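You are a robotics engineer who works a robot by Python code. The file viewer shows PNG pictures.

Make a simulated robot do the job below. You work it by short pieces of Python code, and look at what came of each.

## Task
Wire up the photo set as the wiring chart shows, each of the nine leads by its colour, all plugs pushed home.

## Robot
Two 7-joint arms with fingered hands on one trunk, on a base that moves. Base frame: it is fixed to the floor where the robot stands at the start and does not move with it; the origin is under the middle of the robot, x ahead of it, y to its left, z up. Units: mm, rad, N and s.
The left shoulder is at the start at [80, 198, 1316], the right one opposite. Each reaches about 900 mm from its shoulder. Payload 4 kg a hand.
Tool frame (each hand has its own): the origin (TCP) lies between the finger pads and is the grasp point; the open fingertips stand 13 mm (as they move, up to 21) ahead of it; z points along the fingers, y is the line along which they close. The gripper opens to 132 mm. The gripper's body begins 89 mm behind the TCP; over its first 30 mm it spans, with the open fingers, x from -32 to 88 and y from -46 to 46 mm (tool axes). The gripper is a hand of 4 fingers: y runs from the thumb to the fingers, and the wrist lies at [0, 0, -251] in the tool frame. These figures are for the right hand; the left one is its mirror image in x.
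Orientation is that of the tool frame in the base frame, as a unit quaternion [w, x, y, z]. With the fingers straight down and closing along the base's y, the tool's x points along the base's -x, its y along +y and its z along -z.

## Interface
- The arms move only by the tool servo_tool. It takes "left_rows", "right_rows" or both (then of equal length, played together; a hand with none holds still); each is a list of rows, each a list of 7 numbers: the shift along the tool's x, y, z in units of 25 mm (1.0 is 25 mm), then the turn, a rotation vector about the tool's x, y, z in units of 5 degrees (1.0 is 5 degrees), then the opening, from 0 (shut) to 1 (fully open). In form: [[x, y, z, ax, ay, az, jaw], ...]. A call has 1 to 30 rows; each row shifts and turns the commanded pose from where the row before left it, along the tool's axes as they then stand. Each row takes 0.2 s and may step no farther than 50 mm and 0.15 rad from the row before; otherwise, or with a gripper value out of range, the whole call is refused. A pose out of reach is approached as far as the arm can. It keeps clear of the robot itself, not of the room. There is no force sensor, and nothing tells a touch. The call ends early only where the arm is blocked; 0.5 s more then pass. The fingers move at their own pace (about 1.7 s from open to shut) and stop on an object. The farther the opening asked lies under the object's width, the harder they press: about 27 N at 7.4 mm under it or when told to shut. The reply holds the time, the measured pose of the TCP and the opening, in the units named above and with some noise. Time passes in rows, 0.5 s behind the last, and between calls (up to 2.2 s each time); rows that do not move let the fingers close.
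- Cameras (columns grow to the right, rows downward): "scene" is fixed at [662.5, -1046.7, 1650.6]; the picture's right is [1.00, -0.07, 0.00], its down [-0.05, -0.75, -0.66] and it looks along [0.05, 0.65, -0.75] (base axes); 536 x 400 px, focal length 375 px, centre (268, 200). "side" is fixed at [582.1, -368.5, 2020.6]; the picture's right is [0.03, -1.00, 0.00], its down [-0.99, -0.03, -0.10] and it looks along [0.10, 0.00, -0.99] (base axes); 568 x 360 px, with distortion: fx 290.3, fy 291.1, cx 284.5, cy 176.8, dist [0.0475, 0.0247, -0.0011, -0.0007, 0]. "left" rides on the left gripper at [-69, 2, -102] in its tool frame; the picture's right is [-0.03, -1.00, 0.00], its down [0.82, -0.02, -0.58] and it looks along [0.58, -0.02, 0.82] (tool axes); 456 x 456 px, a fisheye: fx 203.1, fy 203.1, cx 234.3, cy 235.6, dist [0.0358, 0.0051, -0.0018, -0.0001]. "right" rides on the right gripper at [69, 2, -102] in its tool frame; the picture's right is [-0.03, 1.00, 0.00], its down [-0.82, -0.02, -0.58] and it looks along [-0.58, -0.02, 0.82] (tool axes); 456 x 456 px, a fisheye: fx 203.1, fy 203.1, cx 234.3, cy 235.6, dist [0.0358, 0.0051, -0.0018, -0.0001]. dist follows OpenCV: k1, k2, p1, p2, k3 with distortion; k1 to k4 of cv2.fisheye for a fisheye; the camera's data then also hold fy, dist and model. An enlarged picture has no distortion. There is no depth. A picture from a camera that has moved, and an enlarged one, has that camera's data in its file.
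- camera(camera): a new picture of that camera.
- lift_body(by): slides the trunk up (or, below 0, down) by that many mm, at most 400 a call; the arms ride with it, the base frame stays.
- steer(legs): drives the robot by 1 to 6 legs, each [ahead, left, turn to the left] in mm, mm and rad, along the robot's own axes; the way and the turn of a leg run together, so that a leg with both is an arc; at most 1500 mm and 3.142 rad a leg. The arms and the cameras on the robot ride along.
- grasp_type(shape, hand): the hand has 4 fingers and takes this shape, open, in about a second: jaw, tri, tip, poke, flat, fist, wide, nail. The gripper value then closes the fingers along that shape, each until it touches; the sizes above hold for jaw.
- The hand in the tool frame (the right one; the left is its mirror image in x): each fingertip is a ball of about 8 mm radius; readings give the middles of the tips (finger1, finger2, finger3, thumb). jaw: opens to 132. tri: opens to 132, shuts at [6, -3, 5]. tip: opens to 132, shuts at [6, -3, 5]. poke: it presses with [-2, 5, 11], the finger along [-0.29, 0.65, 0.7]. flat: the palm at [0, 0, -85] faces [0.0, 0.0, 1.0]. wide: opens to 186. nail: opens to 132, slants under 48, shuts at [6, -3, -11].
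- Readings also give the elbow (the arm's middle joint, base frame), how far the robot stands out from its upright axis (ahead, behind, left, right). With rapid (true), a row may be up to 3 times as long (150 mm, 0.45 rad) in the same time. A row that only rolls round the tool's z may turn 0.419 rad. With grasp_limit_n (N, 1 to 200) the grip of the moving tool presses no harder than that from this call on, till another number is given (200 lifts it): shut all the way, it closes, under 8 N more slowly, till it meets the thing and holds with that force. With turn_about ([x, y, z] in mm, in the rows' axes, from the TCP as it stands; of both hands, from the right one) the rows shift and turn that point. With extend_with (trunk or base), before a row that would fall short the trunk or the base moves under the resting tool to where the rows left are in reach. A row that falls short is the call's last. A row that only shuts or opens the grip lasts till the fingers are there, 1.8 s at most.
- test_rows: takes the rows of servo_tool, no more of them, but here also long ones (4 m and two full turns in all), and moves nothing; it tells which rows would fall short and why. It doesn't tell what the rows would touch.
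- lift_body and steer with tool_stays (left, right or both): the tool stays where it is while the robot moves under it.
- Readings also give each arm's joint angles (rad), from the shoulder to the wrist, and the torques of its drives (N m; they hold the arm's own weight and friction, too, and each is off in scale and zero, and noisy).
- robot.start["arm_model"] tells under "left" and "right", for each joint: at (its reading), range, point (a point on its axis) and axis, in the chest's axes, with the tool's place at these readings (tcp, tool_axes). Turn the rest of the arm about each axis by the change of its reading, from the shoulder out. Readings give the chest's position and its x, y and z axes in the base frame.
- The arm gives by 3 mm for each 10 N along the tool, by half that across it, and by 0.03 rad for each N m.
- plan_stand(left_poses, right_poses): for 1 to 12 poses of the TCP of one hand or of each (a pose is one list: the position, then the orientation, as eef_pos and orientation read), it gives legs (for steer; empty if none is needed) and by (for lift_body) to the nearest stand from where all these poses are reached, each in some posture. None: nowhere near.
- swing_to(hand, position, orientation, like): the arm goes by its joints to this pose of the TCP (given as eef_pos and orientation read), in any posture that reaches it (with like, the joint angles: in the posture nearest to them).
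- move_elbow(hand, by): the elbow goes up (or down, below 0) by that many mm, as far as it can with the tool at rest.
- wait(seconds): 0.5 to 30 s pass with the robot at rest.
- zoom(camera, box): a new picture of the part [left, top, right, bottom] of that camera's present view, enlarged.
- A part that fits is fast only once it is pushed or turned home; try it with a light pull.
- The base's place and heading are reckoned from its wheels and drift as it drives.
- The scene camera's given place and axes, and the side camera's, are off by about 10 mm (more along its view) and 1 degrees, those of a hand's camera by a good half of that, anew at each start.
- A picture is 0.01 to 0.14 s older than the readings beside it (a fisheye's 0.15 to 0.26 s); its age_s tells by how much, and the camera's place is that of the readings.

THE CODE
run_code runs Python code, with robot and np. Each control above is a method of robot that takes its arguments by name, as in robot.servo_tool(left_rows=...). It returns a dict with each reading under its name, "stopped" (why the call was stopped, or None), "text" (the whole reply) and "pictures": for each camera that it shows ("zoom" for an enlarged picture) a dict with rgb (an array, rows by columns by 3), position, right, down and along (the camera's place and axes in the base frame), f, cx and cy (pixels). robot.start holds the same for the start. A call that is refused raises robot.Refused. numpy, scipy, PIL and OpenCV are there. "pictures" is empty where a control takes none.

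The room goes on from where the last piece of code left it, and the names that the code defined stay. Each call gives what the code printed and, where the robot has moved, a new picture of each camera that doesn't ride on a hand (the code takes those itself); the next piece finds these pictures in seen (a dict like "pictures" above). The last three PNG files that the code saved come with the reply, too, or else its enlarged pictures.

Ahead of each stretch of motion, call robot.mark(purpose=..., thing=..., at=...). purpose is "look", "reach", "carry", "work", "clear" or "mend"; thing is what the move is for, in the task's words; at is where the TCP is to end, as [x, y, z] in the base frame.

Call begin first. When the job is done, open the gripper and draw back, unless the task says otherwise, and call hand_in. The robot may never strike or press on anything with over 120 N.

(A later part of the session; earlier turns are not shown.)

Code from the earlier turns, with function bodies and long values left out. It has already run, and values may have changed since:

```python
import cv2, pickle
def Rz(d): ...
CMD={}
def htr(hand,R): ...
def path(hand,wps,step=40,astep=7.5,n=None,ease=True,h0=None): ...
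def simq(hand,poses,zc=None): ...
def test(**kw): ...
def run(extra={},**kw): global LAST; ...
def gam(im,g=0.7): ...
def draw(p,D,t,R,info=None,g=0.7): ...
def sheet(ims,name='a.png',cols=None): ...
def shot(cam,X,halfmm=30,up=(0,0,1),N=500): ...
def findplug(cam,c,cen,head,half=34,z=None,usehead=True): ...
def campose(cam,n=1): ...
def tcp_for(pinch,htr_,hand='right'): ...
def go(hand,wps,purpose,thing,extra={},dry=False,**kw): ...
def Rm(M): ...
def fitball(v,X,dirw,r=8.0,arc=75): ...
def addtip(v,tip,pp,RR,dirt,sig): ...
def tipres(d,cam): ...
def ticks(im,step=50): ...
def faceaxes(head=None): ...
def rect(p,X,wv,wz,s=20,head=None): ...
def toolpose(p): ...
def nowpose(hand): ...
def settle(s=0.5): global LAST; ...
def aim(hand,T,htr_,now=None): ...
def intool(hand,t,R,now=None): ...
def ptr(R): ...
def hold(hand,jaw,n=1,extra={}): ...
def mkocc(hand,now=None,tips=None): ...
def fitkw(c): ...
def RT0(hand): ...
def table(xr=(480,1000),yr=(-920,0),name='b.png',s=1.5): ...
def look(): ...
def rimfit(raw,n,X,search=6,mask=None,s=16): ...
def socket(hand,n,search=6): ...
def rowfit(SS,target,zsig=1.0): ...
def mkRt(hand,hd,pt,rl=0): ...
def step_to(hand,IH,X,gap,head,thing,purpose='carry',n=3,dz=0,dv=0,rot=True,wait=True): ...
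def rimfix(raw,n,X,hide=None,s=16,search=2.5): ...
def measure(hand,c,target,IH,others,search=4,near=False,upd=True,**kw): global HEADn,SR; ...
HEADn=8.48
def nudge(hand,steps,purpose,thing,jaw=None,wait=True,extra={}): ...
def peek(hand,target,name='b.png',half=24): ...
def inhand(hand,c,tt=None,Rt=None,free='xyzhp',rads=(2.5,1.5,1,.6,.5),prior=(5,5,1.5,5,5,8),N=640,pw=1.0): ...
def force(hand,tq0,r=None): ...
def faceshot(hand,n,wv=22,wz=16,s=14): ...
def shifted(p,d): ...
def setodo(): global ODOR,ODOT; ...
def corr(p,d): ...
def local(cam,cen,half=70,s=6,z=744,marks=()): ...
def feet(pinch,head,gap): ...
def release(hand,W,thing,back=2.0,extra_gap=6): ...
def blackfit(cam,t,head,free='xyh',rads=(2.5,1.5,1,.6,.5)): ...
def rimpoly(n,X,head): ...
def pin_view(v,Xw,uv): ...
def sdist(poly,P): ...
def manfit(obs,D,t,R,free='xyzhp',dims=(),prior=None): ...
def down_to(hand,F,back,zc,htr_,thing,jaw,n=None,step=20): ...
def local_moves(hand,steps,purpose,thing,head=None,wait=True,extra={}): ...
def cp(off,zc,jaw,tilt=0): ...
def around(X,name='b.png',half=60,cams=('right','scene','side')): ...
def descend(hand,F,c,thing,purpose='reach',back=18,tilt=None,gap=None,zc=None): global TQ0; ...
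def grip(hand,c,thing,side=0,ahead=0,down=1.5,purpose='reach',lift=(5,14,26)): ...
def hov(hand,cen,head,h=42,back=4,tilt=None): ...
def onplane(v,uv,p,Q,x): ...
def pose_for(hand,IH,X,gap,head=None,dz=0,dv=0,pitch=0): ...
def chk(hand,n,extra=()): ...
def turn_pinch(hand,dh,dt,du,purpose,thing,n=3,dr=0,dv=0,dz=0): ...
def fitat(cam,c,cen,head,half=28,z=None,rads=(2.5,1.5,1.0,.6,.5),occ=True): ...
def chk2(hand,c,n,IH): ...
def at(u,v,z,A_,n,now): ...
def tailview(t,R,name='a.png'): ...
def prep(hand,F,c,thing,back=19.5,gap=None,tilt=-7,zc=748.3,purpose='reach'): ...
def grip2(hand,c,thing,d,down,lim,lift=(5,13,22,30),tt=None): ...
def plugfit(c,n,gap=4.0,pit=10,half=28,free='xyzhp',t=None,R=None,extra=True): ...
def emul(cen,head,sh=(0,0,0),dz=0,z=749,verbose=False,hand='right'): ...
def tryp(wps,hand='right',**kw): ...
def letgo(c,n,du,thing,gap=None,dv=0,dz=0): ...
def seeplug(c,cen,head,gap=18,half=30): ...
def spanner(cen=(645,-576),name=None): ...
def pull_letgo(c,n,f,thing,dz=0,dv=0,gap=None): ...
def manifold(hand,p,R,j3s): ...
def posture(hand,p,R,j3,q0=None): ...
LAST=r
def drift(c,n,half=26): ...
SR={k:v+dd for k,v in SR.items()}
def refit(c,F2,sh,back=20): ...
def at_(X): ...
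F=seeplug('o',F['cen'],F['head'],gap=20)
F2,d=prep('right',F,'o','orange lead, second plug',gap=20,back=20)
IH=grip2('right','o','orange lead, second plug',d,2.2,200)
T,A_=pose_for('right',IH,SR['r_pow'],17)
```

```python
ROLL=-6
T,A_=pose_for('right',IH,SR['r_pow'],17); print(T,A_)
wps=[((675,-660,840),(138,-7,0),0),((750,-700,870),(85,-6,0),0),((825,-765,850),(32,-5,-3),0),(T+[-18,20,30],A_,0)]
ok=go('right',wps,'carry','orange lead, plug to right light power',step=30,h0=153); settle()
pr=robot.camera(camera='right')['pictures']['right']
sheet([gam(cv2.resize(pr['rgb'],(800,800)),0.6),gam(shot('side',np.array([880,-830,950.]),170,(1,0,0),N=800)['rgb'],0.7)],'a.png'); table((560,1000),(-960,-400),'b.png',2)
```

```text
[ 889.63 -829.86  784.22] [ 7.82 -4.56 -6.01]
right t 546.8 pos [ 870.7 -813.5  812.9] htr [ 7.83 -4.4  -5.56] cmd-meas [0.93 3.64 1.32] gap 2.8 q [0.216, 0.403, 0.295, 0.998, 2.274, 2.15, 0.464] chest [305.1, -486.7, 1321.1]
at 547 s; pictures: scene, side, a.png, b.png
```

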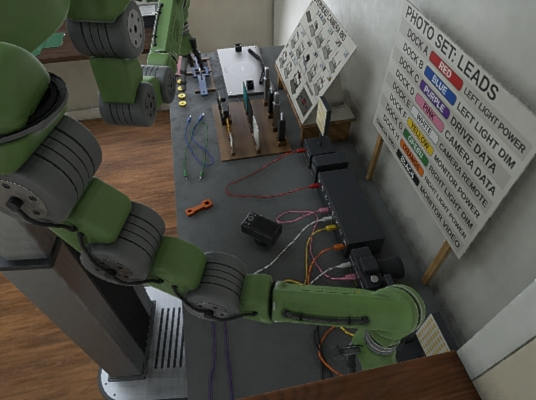

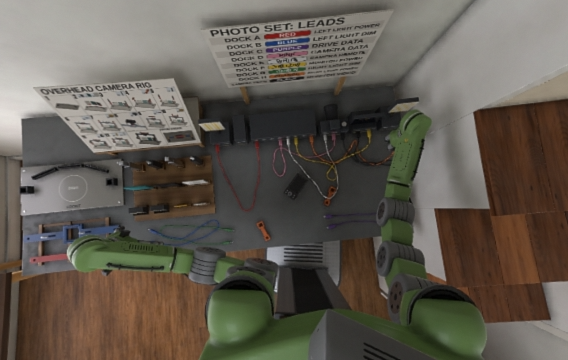

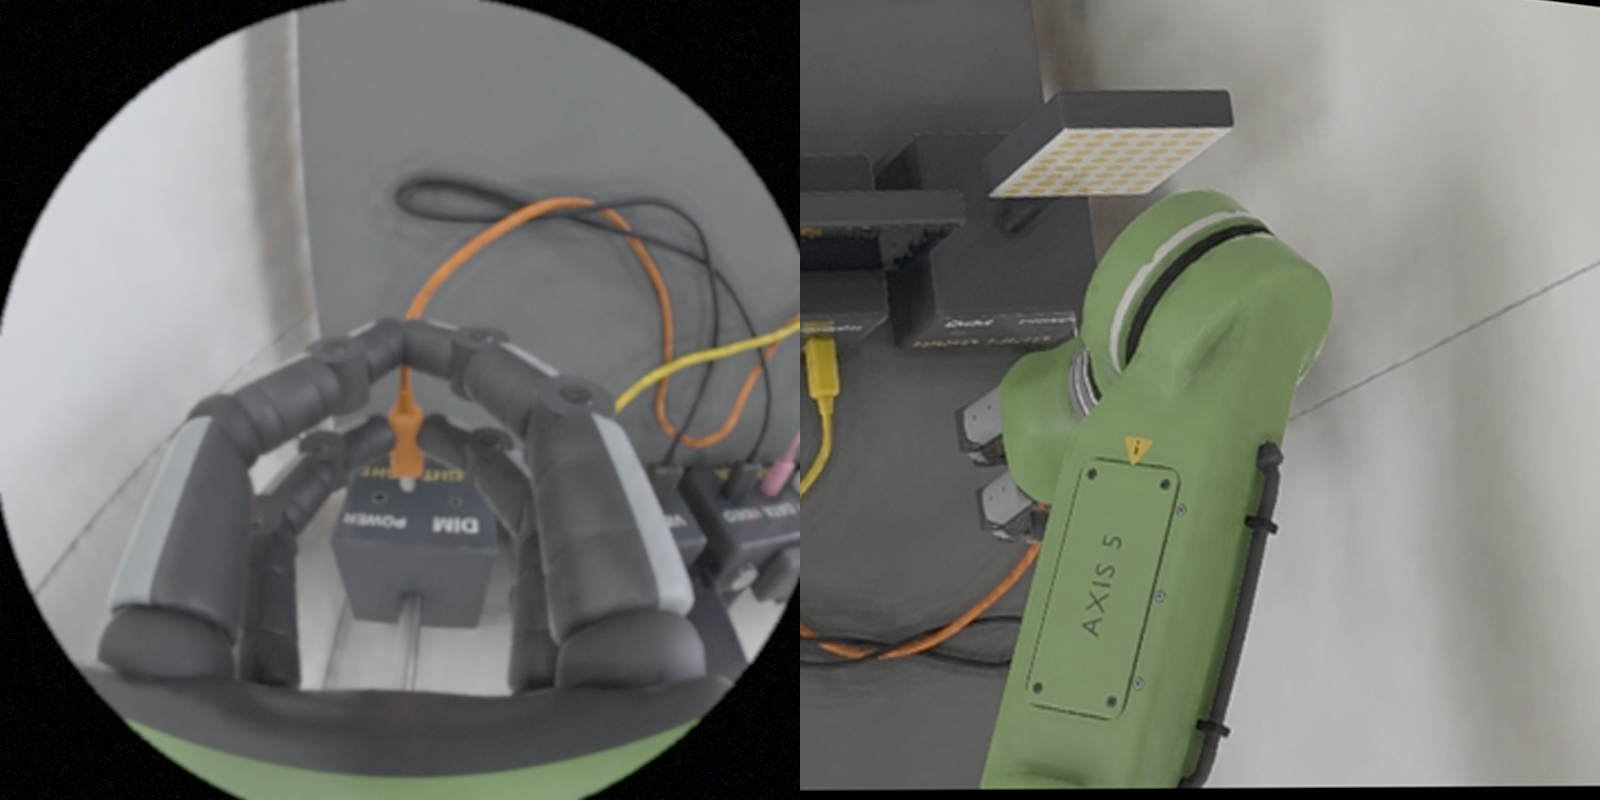

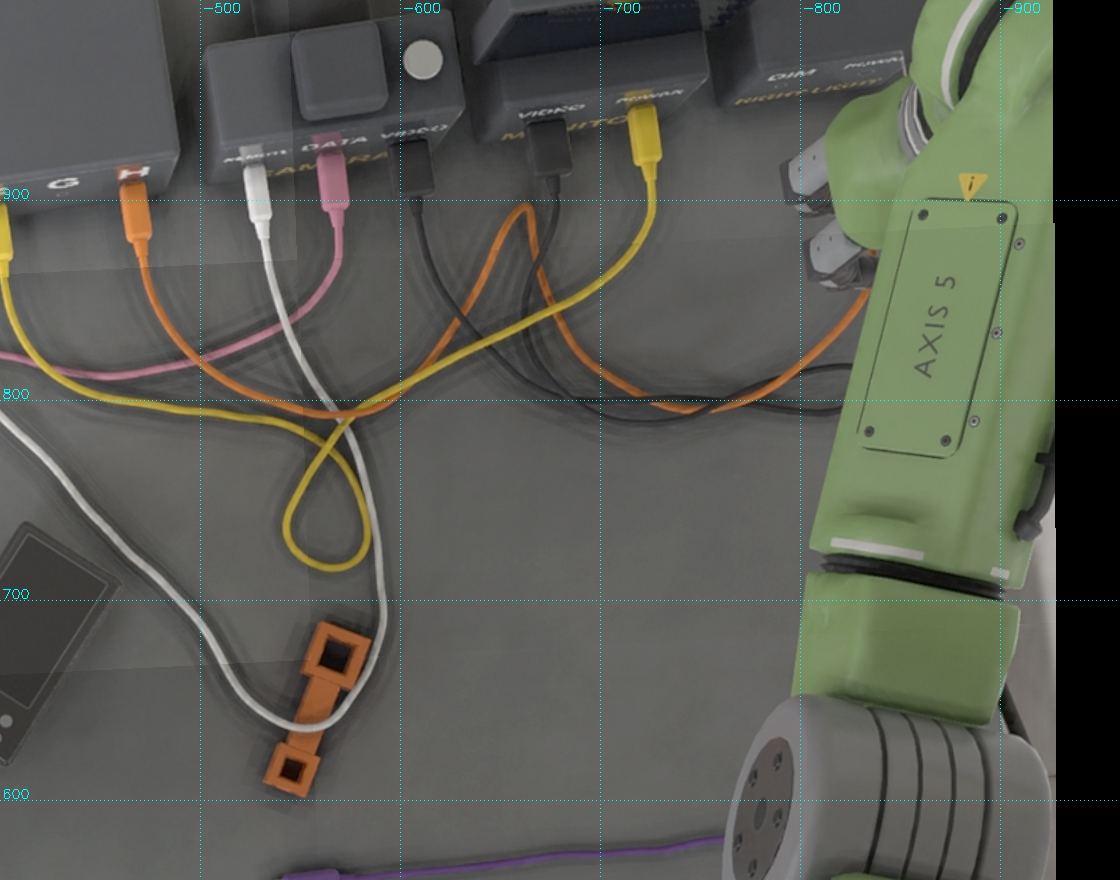

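```python
ok=go('right',[(T+[-5,4,10],A_,0),(T,A_,0)],'carry','orange lead, plug to right light power',step=18); settle()
I=measure('right','o','r_pow',IH,['r_dim'],rads=(1.2,.7,.5,.4),prior=(5,5,1,5,2,4),pw=0.01)
```

```text
right t 548.4 pos [ 887.8 -831.9  785.3] htr [ 7.83 -4.19 -5.81] cmd-meas [ 1.83  2.04 -1.08] gap 2.8 q [0.243, 0.552, 0.159, 0.85, 2.389, 1.943, 0.567] chest [305.0, -486.6, 1321.1]
in hand [-38.36  -0.03   5.84] hpr [ 0.01  4.89 -0.01] sd [0.45 0.08 0.43 0.35 1.61] rms 0.033 96
[('r_pow', 0.95, [7.7, 7.73])]
row [ 955.47 -822.14  775.01] head 8.45 roll 0.0 sd [1.13 0.06 1.   1.   0.2 ] res [0.0]
socket-tip (u,v,z) [23.    0.15 -1.94] plug hpr [-0.02  0.58 -5.9 ] hand [ 7.91 -4.29 -5.9 ]
at 549 s; pictures: scene, side, a.png
```

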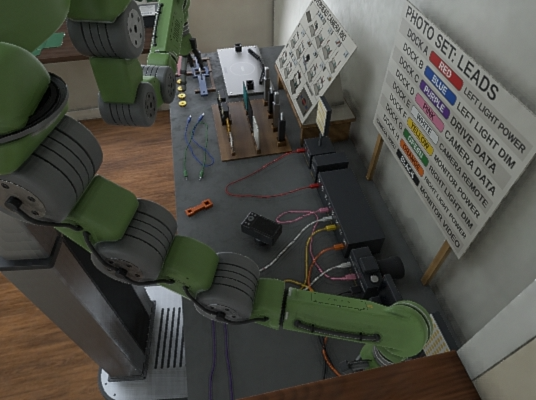

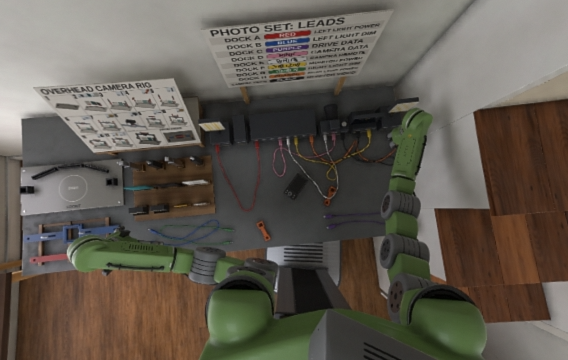

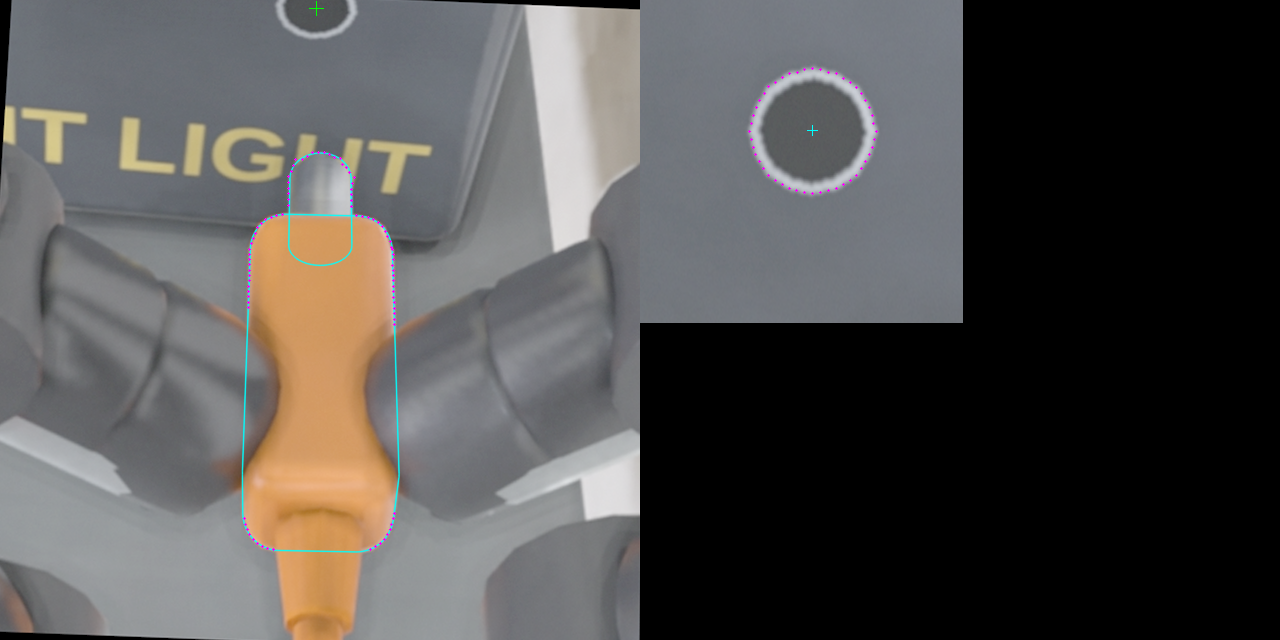

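```python
step_to('right',I,SR['r_pow'],4,HEADn,'orange lead, plug to right light power',dz=1.0)
I=measure('right','o','r_pow',I,['r_dim'],near=True,rads=(1.2,.7,.5,.4),prior=(5,5,1,5,2,4),pw=0.01)
```

```text
moved by [18.86  2.95 -0.47] to htr [ 7.83 -5.14 -6.12]
in hand [-38.23  -0.03   5.69] hpr [-0.02  4.82 -0.  ] sd [0.46 0.08 0.44 0.36 1.61] rms 0.037 94
[('r_pow', 1, [7.75, 7.89])]
row [ 955.37 -820.88  775.  ] head 8.45 roll 0.0 sd [0.94 0.05 1.   1.   0.2 ] res [0.0]
socket-tip (u,v,z) [ 2.42  0.02 -1.48] plug hpr [ 0.02  0.16 -6.06] hand [ 7.97 -4.63 -6.07]
at 551 s; pictures: scene, side, a.png
```

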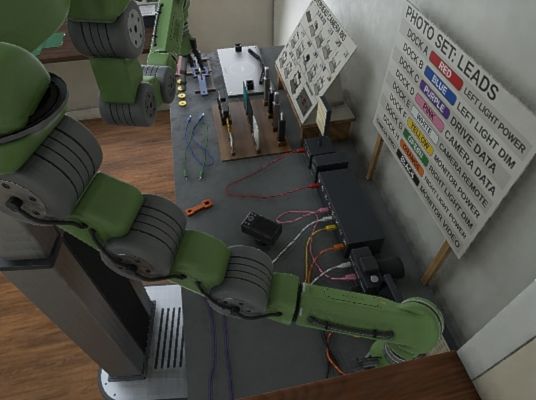

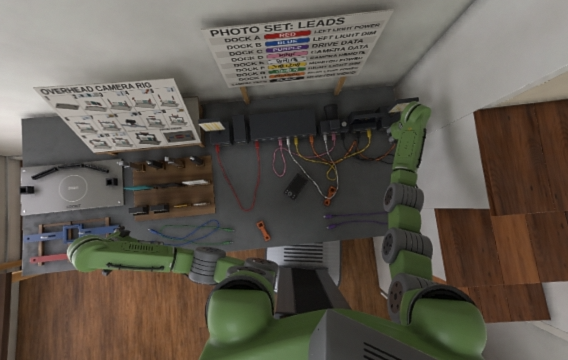

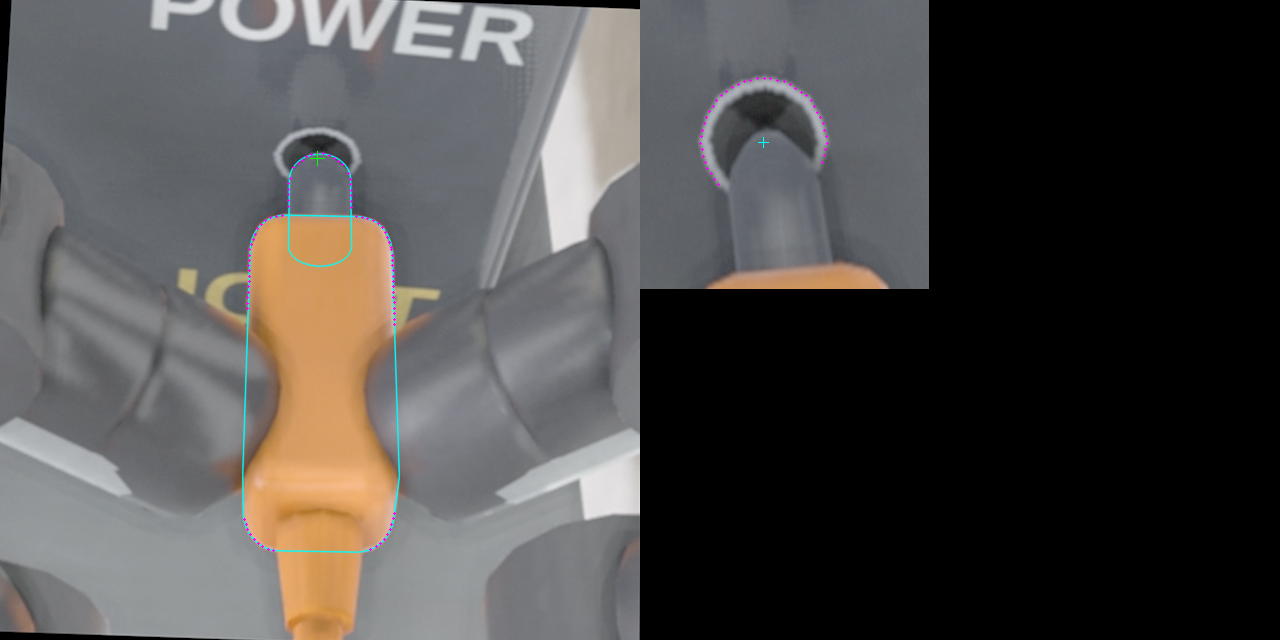

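```python
TQ0=np.array(LAST['right_joint torques'])
nudge('right',[(0.6,0.1,-0.6),(2.5,0.1,-0.6),(4.8,0.1,-0.6),(6.8,0.1,-0.6)],'work','orange lead, plug into right light power')
I2=chk2('right','o','r_pow',I)
```

```text
right t 552.1 pos [ 912.2 -827.7  783.3] htr [ 7.91 -4.68 -6.12] cmd-meas [ 3.01  1.89 -0.15] gap 2.7 q [0.223, 0.728, 0.054, 0.681, 2.445, 1.815, 0.661] chest [304.3, -485.4, 1320.3]
torq [-1.93, 19.51, 13.51, 5.66, 0.13, -0.55, -0.11] tips [[18.1, 4.0, 3.4], [-18.2, 10.6, 3.2], [-18.1, -11.5, 4.1], [19.2, -5.4, 3.0]]
force [ 5.6  -0.28 -0.78]
in hand [-37.84   0.15   5.28] hpr [ 0.25  5.45 -0.03] sd [0.6  0.08 0.51 0.33 2.55] rms 0.038 89
socket-body [ 7.1  -0.02  0.93] plug hpr [ 0.27  0.62 -6.15]
at 552 s; pictures: scene, side, a.png
```

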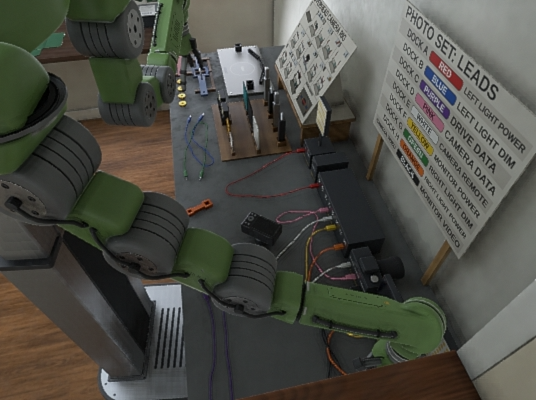

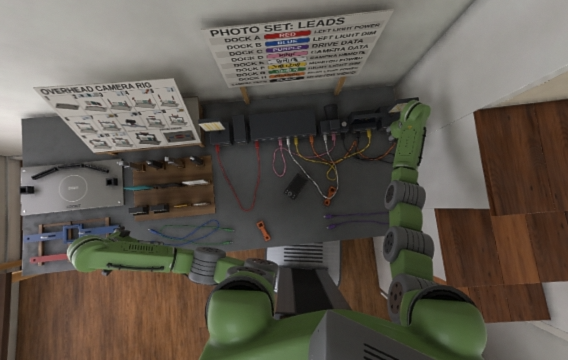

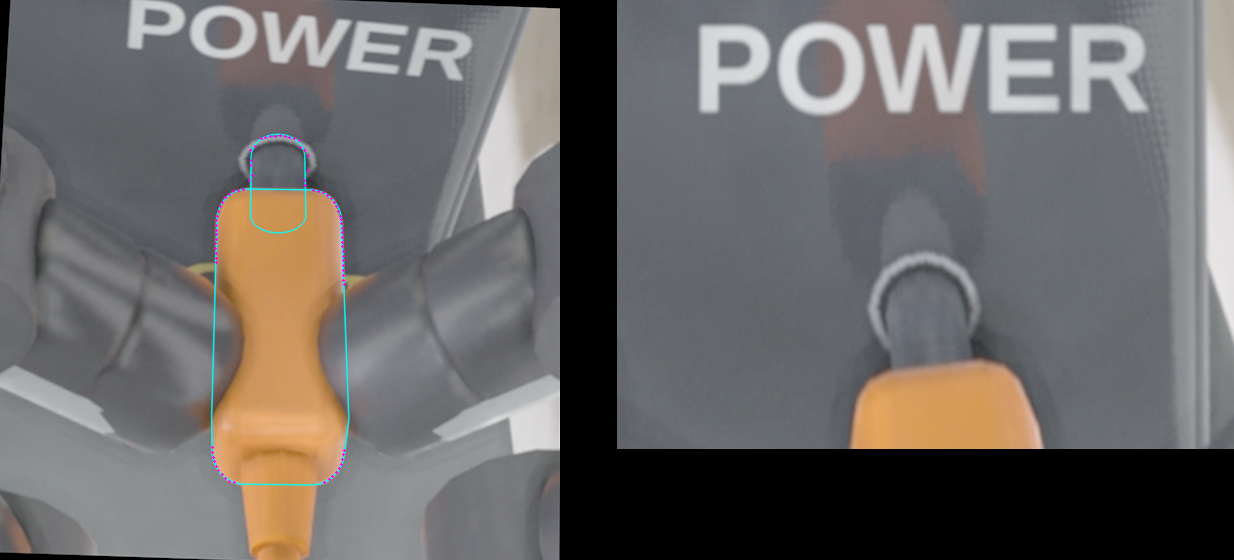

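```python
st=[(3,0,0.3),(6.3,0,0.7),(9.6,0,1.1),(12.7,0,1.5),(15.2,0,1.8)]
p,R,j=CMD['right']; print(test(right=[(p+Rz(HEADn)@np.array(s),R,j) for s in st])['text'].split('\n')[0])
nudge('right',st,'work','orange lead, plug home in right light power')
I2=chk2('right','o','r_pow',I2)
```

```text
every row is in reach
right t 554.0 pos [ 920.7 -826.5  782.4] htr [ 7.78 -5.24 -5.97] cmd-meas [9.54 2.92 2.55] gap 2.7 q [0.215, 0.855, -0.028, 0.555, 2.484, 1.726, 0.723] chest [299.9, -486.7, 1320.3]
torq [-5.91, 26.69, 16.96, 9.5, 1.93, -2.83, -0.1] tips [[18.1, 4.0, 3.4], [-18.2, 9.5, 4.1], [-18.1, -11.5, 4.1], [19.2, -5.4, 3.0]]
force [22.27  0.86 -5.36]
in hand [-36.32  -0.1    5.85] hpr [ 0.16  4.09 -0.02] sd [0.61 0.08 0.51 0.3  2.43] rms 0.045 65
socket-body [ 0.84  0.89 -0.06] plug hpr [-0.26 -1.2  -6.12]
at 554 s; pictures: scene, side, a.png
```

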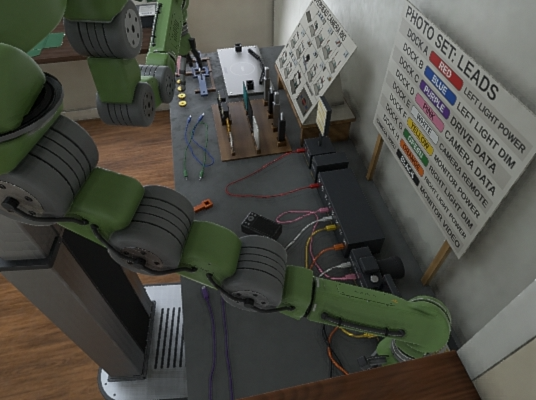

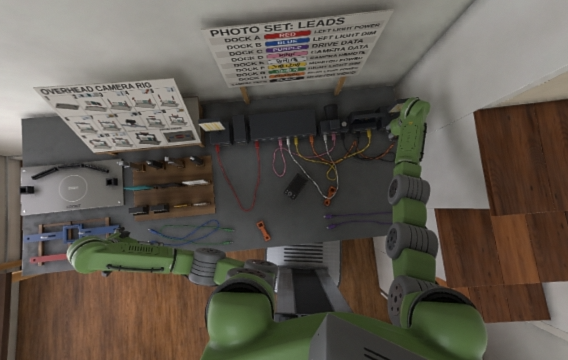

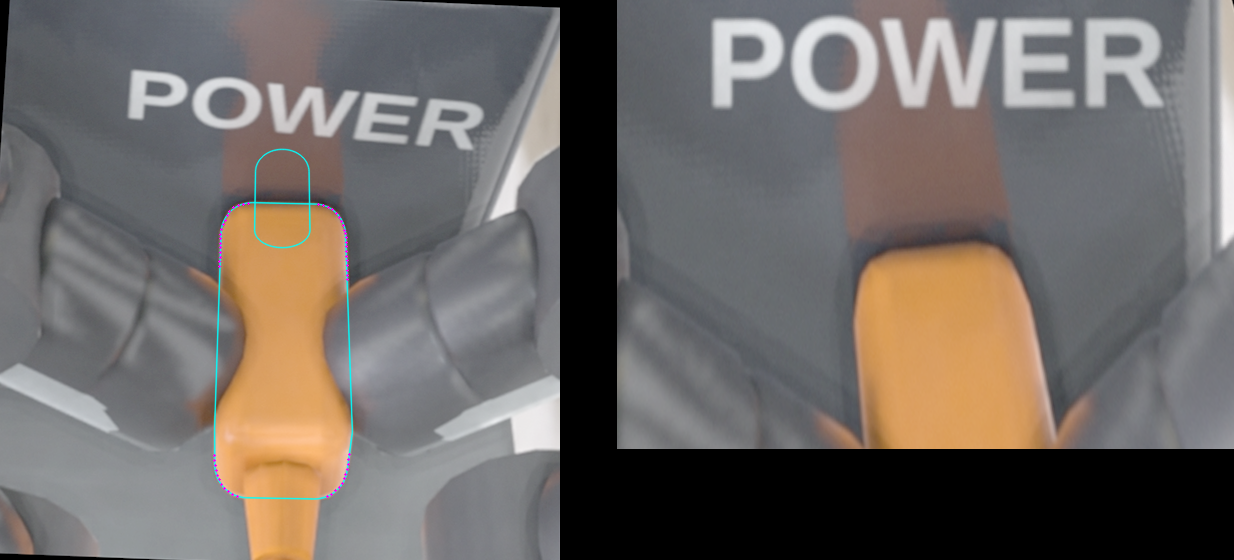

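```python
pull_letgo('o','r_pow',22,'orange lead, plug in right light power',dz=-1.0)
ROLL=0
for k,(c_,h_) in dict(p1=((557,-555),95),p2=((515,-567),108)).items():
    F=findplug('side','p',c_,h_); print(k,F['cen'],F['head'],F['inf']['rms']); globals()['F'+k]=F
sheet([draw(F['v'],F['D'],F['t'],F['R'],F['inf'],0.7) for F in (Fp1,Fp2)],'c.png')
table((420,1000),(-930,0),'b.png',1.5)
```

```text
right t 555.4 pos [ 919.2 -825.8  785. ] htr [ 8.03 -4.57 -6.12] cmd-meas [-2.39  0.23 -1.05] gap 2.4 q [0.222, 0.747, 0.047, 0.665, 2.452, 1.805, 0.667] chest [307.0, -486.9, 1321.2]
torq [1.93, 15.97, 9.6, 3.35, -1.1, 0.93, -0.05] tips [[18.1, 4.0, 3.4], [-17.7, 11.1, 3.7], [-18.0, -9.9, 3.7], [19.2, -5.4, 3.0]]
pull [-6.59 -1.27  2.86]
right t 557.6 pos [ 919.7 -826.2  784.7] htr [ 7.92 -4.57 -6.13] cmd-meas [ 0.84  1.18 -0.75] gap 16.0 q [0.22, 0.773, 0.03, 0.637, 2.461, 1.784, 0.681] chest [305.2, -486.1, 1322.0]
torq [-0.81, 18.04, 11.02, 4.29, -0.26, 0.35, 0.02] tips [[17.6, 16.2, 5.5], [-18.1, 17.3, 4.8], [-18.7, -15.6, 4.8], [17.7, -16.7, 5.8]]
force [-0.39  0.33  0.96]
p1 [ 557.55 -555.46  744.82] 97.17064827849009 0.0834766794103221
p2 [ 515.18 -570.19  744.82] 109.22707636075893 0.08622545453524995
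at 558 s; pictures: scene, side, a.png, c.png, b.png
```

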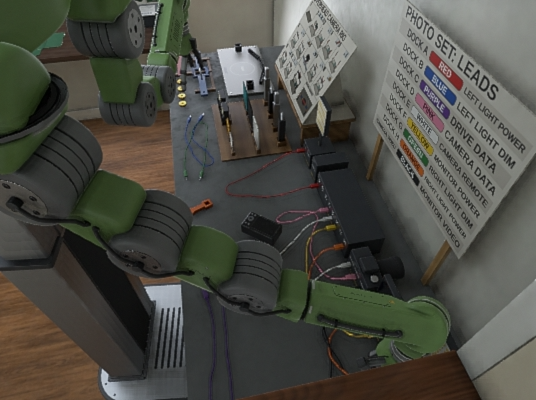

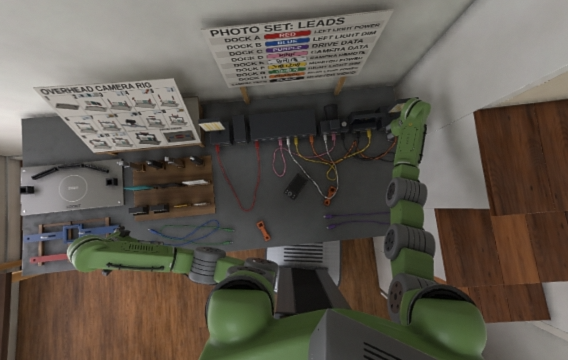

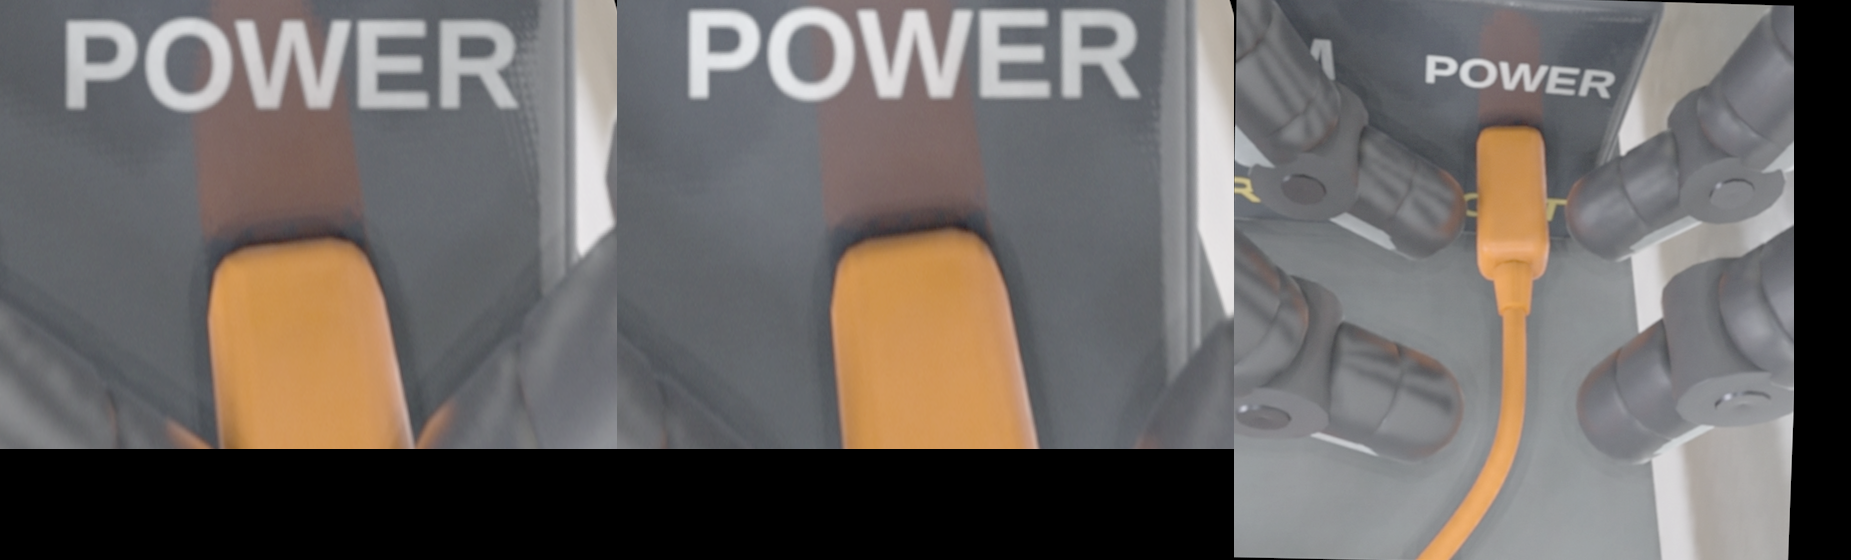

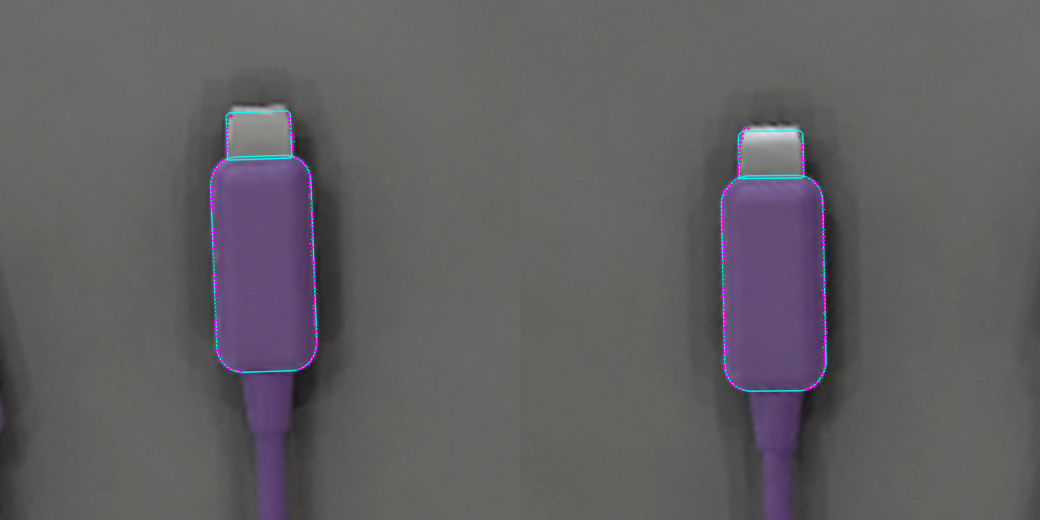

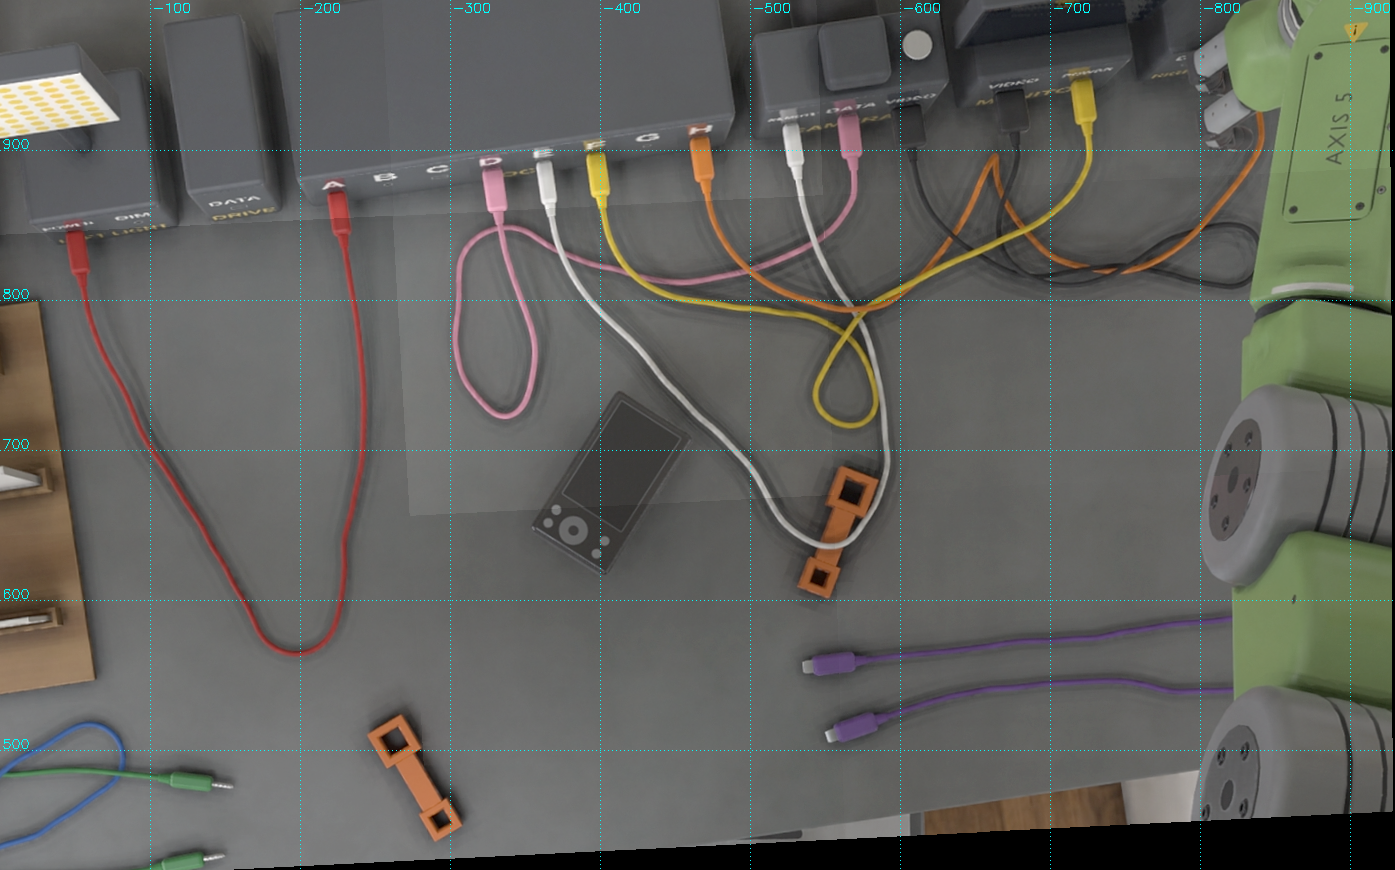

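```python
import linecache
ks=[k for k in linecache.cache if not k.startswith('/')]
print(len(ks),ks[:3],ks[-3:])
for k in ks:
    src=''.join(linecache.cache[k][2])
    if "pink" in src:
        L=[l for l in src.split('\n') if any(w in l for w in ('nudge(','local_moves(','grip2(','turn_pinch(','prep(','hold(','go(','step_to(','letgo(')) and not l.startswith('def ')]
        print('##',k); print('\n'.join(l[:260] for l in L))
```

```text
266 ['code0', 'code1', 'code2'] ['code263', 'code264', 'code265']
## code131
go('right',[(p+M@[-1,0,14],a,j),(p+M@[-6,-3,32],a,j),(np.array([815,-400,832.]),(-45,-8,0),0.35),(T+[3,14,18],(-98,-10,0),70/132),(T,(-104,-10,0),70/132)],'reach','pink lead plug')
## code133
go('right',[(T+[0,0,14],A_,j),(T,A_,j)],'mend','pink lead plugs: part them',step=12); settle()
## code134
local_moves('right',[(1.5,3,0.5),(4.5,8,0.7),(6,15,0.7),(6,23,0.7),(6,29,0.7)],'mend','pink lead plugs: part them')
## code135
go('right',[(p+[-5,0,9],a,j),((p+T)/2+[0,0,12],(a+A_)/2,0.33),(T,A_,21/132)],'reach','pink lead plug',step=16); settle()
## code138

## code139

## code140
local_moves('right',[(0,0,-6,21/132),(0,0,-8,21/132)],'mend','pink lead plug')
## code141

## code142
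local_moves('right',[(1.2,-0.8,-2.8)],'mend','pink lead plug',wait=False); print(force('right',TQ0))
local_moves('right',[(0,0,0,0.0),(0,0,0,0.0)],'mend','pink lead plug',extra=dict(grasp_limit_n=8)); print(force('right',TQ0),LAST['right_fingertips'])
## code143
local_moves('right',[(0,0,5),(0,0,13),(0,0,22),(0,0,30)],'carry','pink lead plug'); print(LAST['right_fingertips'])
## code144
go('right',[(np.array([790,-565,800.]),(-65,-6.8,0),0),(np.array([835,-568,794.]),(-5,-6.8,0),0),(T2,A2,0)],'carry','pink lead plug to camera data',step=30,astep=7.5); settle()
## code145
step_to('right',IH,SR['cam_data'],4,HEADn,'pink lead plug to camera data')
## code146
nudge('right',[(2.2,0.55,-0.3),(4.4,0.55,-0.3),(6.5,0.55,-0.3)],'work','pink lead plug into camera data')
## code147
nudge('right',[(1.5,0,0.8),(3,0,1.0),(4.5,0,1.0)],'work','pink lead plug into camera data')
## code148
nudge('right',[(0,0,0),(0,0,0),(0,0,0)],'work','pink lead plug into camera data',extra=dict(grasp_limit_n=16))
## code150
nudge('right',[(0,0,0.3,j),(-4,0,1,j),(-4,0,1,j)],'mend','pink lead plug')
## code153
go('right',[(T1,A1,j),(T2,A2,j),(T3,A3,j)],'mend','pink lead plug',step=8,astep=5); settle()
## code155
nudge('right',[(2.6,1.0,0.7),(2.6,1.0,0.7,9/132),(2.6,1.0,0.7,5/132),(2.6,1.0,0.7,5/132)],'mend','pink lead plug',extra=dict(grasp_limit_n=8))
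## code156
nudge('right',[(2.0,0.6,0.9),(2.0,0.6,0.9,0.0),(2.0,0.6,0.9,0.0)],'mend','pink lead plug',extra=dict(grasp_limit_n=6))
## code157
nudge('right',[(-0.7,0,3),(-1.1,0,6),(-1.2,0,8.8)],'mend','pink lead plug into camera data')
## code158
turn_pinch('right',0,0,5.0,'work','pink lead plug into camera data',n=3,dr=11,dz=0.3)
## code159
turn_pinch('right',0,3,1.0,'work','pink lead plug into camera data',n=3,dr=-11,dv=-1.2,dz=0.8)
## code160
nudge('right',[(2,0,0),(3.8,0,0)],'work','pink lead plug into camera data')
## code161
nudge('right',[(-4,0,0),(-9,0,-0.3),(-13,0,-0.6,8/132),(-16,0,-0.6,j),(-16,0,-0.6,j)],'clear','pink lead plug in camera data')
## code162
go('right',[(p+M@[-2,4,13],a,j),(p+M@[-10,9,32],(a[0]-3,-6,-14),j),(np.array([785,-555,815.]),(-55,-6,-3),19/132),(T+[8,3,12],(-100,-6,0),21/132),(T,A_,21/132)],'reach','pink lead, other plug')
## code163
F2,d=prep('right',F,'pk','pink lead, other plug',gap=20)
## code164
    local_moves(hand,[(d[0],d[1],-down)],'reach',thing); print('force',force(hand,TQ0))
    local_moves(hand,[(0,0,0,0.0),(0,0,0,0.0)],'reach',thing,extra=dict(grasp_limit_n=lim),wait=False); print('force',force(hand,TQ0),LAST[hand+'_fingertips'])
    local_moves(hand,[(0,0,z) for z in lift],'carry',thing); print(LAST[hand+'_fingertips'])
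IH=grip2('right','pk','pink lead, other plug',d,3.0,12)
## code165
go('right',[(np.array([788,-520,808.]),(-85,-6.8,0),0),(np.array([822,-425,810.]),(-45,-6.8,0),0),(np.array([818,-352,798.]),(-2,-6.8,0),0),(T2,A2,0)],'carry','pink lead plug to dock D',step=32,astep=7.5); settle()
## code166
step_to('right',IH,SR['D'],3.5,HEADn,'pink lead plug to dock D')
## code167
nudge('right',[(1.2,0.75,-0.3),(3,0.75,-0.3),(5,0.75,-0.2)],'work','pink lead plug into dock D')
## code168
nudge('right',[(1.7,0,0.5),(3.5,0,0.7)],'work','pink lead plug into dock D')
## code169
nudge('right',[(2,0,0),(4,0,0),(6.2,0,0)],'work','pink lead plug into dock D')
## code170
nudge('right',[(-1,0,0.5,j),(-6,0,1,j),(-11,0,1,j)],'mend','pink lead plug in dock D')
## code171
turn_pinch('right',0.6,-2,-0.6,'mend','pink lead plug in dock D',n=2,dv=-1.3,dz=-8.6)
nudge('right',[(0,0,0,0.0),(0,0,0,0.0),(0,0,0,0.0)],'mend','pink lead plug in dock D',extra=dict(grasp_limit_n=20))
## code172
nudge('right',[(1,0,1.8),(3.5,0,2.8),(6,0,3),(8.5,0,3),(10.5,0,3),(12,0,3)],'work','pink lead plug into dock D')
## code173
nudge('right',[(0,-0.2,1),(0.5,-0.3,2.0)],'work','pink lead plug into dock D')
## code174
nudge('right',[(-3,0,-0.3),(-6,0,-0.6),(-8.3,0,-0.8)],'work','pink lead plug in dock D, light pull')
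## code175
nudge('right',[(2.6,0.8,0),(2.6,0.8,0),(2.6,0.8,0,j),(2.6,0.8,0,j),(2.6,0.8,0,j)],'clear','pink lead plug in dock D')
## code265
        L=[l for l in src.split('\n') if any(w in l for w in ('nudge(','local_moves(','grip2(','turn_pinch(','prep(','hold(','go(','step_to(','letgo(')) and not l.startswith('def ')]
at 558 s; pictures: none, as the robot has not moved
```

```python
def emul(cen,head,sh=(0,0),dz=0,z=749,tilt=-7,hand='right',via=None):
    b=np.array(LAST['robot x, y, heading'][:2]); S=b+[84,-195]
    X=np.r_[np.array(cen[:2])-sh,z-dz]; p,R,j=CMD[hand]; a=htr(hand,R); hd=head
    az0=np.arctan2(*(p[:2]-S)[::-1]); az1=np.arctan2(*(X[:2]-S)[::-1]); r0=np.linalg.norm(p[:2]-S); r1=np.linalg.norm(X[:2]-S); wps=[]
    for k in (0.33,0.66):
        az=az0+(az1-az0)*k; r=r0+(r1-r0)*k; wps.append((np.r_[S+r*np.array([np.cos(az),np.sin(az)]),max(p[2],X[2]+50)],(a[0]+(hd-a[0])*k,tilt,0),0.15))
    wps+=[(tcp_for(X+[0,0,35],(hd,tilt,0),hand),(hd,tilt,0),0.15),(tcp_for(X,(hd,tilt,0),hand),(hd,tilt,0),0.15)]
    P=path(hand,wps,h0=a[0],step=60,astep=14); t=test(**{hand:P}); s=t['text'].split('\n')[0]; Q=simq(hand,P)
    return ('ok' if 'short' not in t['text'] else s[28:190])+' | r %d az %d '%(r1,np.degrees(az1))+str(Q[-4].round(2))+str(Q[-1].round(2))
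print('p2',emul((517,-576),109,tilt=-10)); print('p1',emul((558,-561),97,tilt=-10))
for sh in [(0,70),(-20,90),(0,110)]:
    print(sh,'p1',emul((558,-561),97,sh))
    for dz in (0,-60):
        print(sh,dz,'C',emul(SR['C'][:2]+Rz(8.5)[:2,0]*-12,8.5,sh,dz,z=778,tilt=-10))
```

```text
p2 ok | r 167 az 39 [-0.56 -0.59  0.68  1.69  2.09  2.39 -0.34  0.09][-0.8  -0.77  0.5   1.88  2.29  2.07 -0.23  0.  ]
p1 ok | r 208 az 35 [-0.49 -0.48  0.68  1.58  2.07  2.43 -0.28  0.07][-0.7  -0.64  0.53  1.76  2.24  2.17 -0.18  0.  ]
(0, 70) p1 ok | r 178 az 16 [-0.22 -0.57  0.66  1.71  2.17  2.32 -0.46  0.07][-0.34 -0.76  0.5   1.87  2.36  2.01 -0.44  0.  ]
(0, 70) 0 C  row 5, 6, 7, 8, 10, 11 (row 5: the arm is stretched; short by 46.0 mm and 0.0 rad; the last pose is in reach with the trunk moved by -50.0 mm; with extend_with t | r 572 az 33 [-0.42  1.14 -0.19  0.37  2.64  1.78  1.29  4.22][-0.55  1.2  -0.26  0.24  2.76  1.57  1.51 17.55]
(0, 70) -60 C ok | r 572 az 33 [-0.41  0.96  0.05  0.57  2.43  2.18  1.09  0.23][-0.55  1.   -0.07  0.54  2.56  1.99  1.32  0.18]
(-20, 90) p1 ok | r 193 az 9 [-0.12 -0.51  0.66  1.65  2.17  2.32 -0.53  0.07][-0.21 -0.73  0.52  1.83  2.36  2.   -0.57  0.  ]
(-20, 90) 0 C  row 4, 5, 6, 7, 8, 9, 10 (row 4: the arm is stretched; short by 20.0 mm and 0.0 rad; the last pose is in reach with the trunk moved by -50.0 mm; with extend_with | r 579 az 30 [-0.36  1.09 -0.15  0.43  2.61  1.85  1.22 12.4 ][-0.5   1.03 -0.15  0.44  2.68  1.75  1.41 22.36]
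(-20, 90) -60 C ok | r 579 az 30 [-0.37  1.04 -0.01  0.51  2.46  2.11  1.09  0.26][-0.5   1.15 -0.17  0.4   2.62  1.86  1.34  0.22]
(0, 110) p1 ok | r 171 az 3 [-0.05 -0.57  0.66  1.7   2.19  2.3  -0.58  0.08][-0.12 -0.79  0.5   1.89  2.39  1.95 -0.63  0.  ]
(0, 110) 0 C ok | r 551 az 29 [-0.35  0.94 -0.02  0.53  2.54  1.97  1.14  0.26][-0.49  1.01 -0.15  0.43  2.66  1.75  1.37  0.25]
(0, 110) -60 C ok | r 551 az 29 [-0.36  0.81  0.18  0.68  2.33  2.31  0.95  0.11][-0.49  0.79  0.09  0.71  2.44  2.18  1.17  0.03]
at 558 s; pictures: scene, side
```

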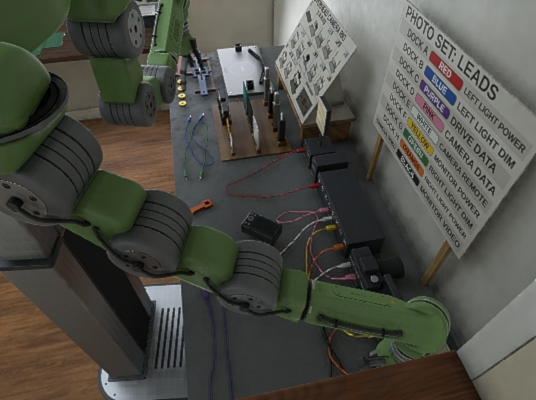

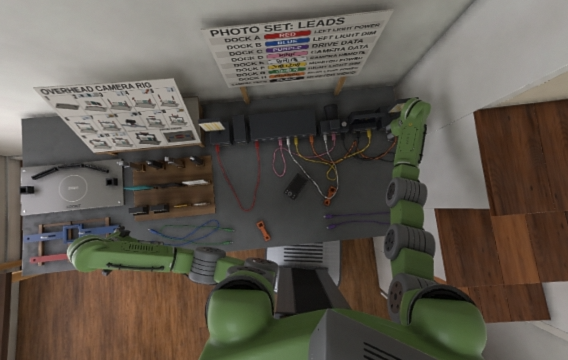

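```python
p,R,j=CMD['right']; M=Rz(HEADn)
robot.mark(purpose='clear',thing='orange lead, plug in right light power',at=[float(x) for x in p+M@[-6,3,33]])
run(right=[(p+M@[-1,1.5,14],R,j),(p+M@[-6,3.5,33],R,j)])
T,A_=hov('right',Fp1['cen'],Fp1['head'],h=40,tilt=-10)
wps=[((870,-795,835),(12,-6,-3),21/132),((720,-690,832),(55,-8,0),21/132),(T+[12,-8,16],A_,21/132),(T,A_,21/132)]
ok=go('right',wps,'reach','purple lead, first plug',h0=8); settle()
F=seeplug('p',Fp1['cen'],Fp1['head'],gap=21)
```

```text
right t 562.2 pos [ 557.  -577.5  796.5] htr [ 96.95 -10.04  -0.61] cmd-meas [ 3.15  1.34 -0.45] gap 19.7 q [-0.726, -0.735, 0.674, 1.805, 2.133, 2.32, -0.269] chest [304.2, -485.4, 1322.5]
[ 558.51 -555.64  744.83] 96.97136519878552 0.05478689985790588
at 563 s; pictures: scene, side, a.png
```

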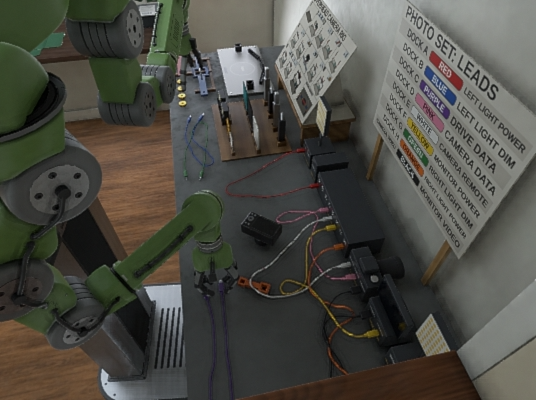

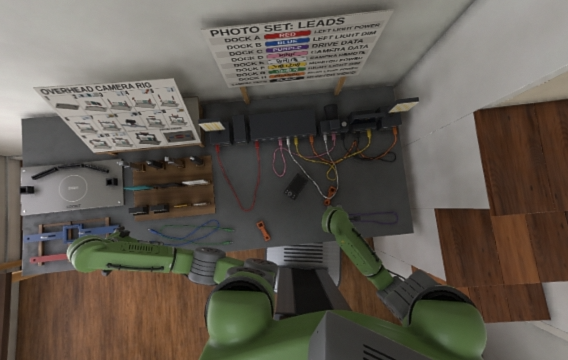

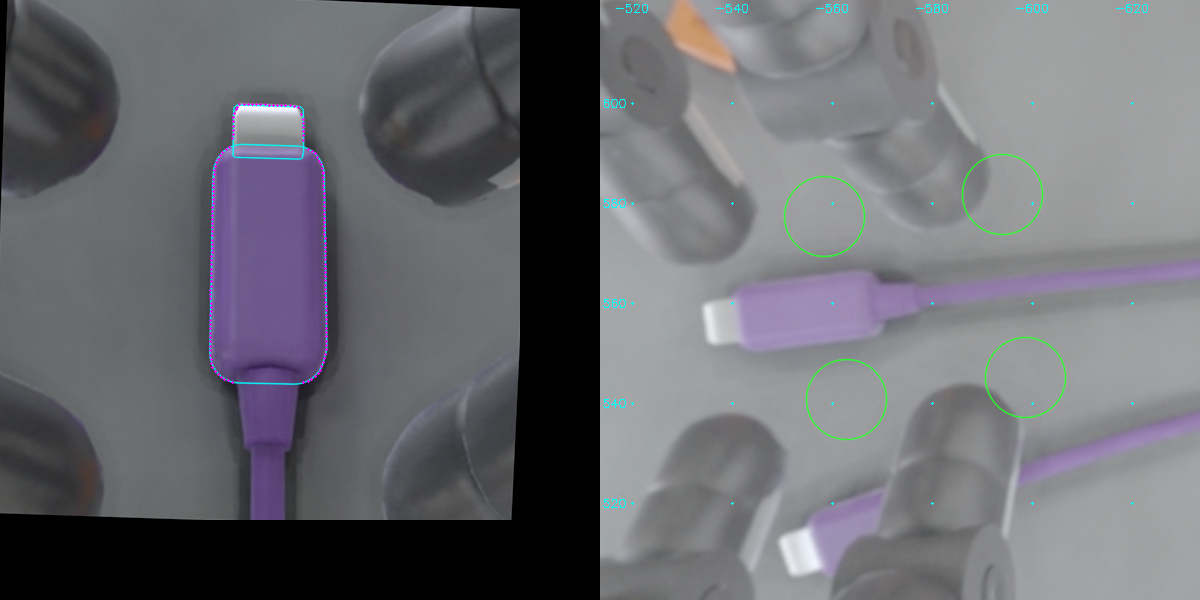

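```python
F2,d=prep('right',F,'p','purple lead, first plug',gap=20,back=19,tilt=-10)
```

```text
right t 564.1 pos [ 563.5 -577.9  756.5] htr [96.99 -9.68 -0.14] cmd-meas [ 1.77  1.19 -0.82] gap 20.5 q [-0.686, -0.648, 0.562, 1.733, 2.248, 2.159, -0.192] chest [301.9, -485.5, 1321.3]
force [  3.17   2.88 -15.36]
to go (ahead,left,up) [-0.15  2.6  -4.12] head -0.016013921334987913 [[18.2, 18.2, 4.8], [-17.5, 18.7, 5.0], [-18.3, -18.2, 4.4], [17.5, -18.2, 5.9]]
at 565 s; pictures: scene, side, a.png
```

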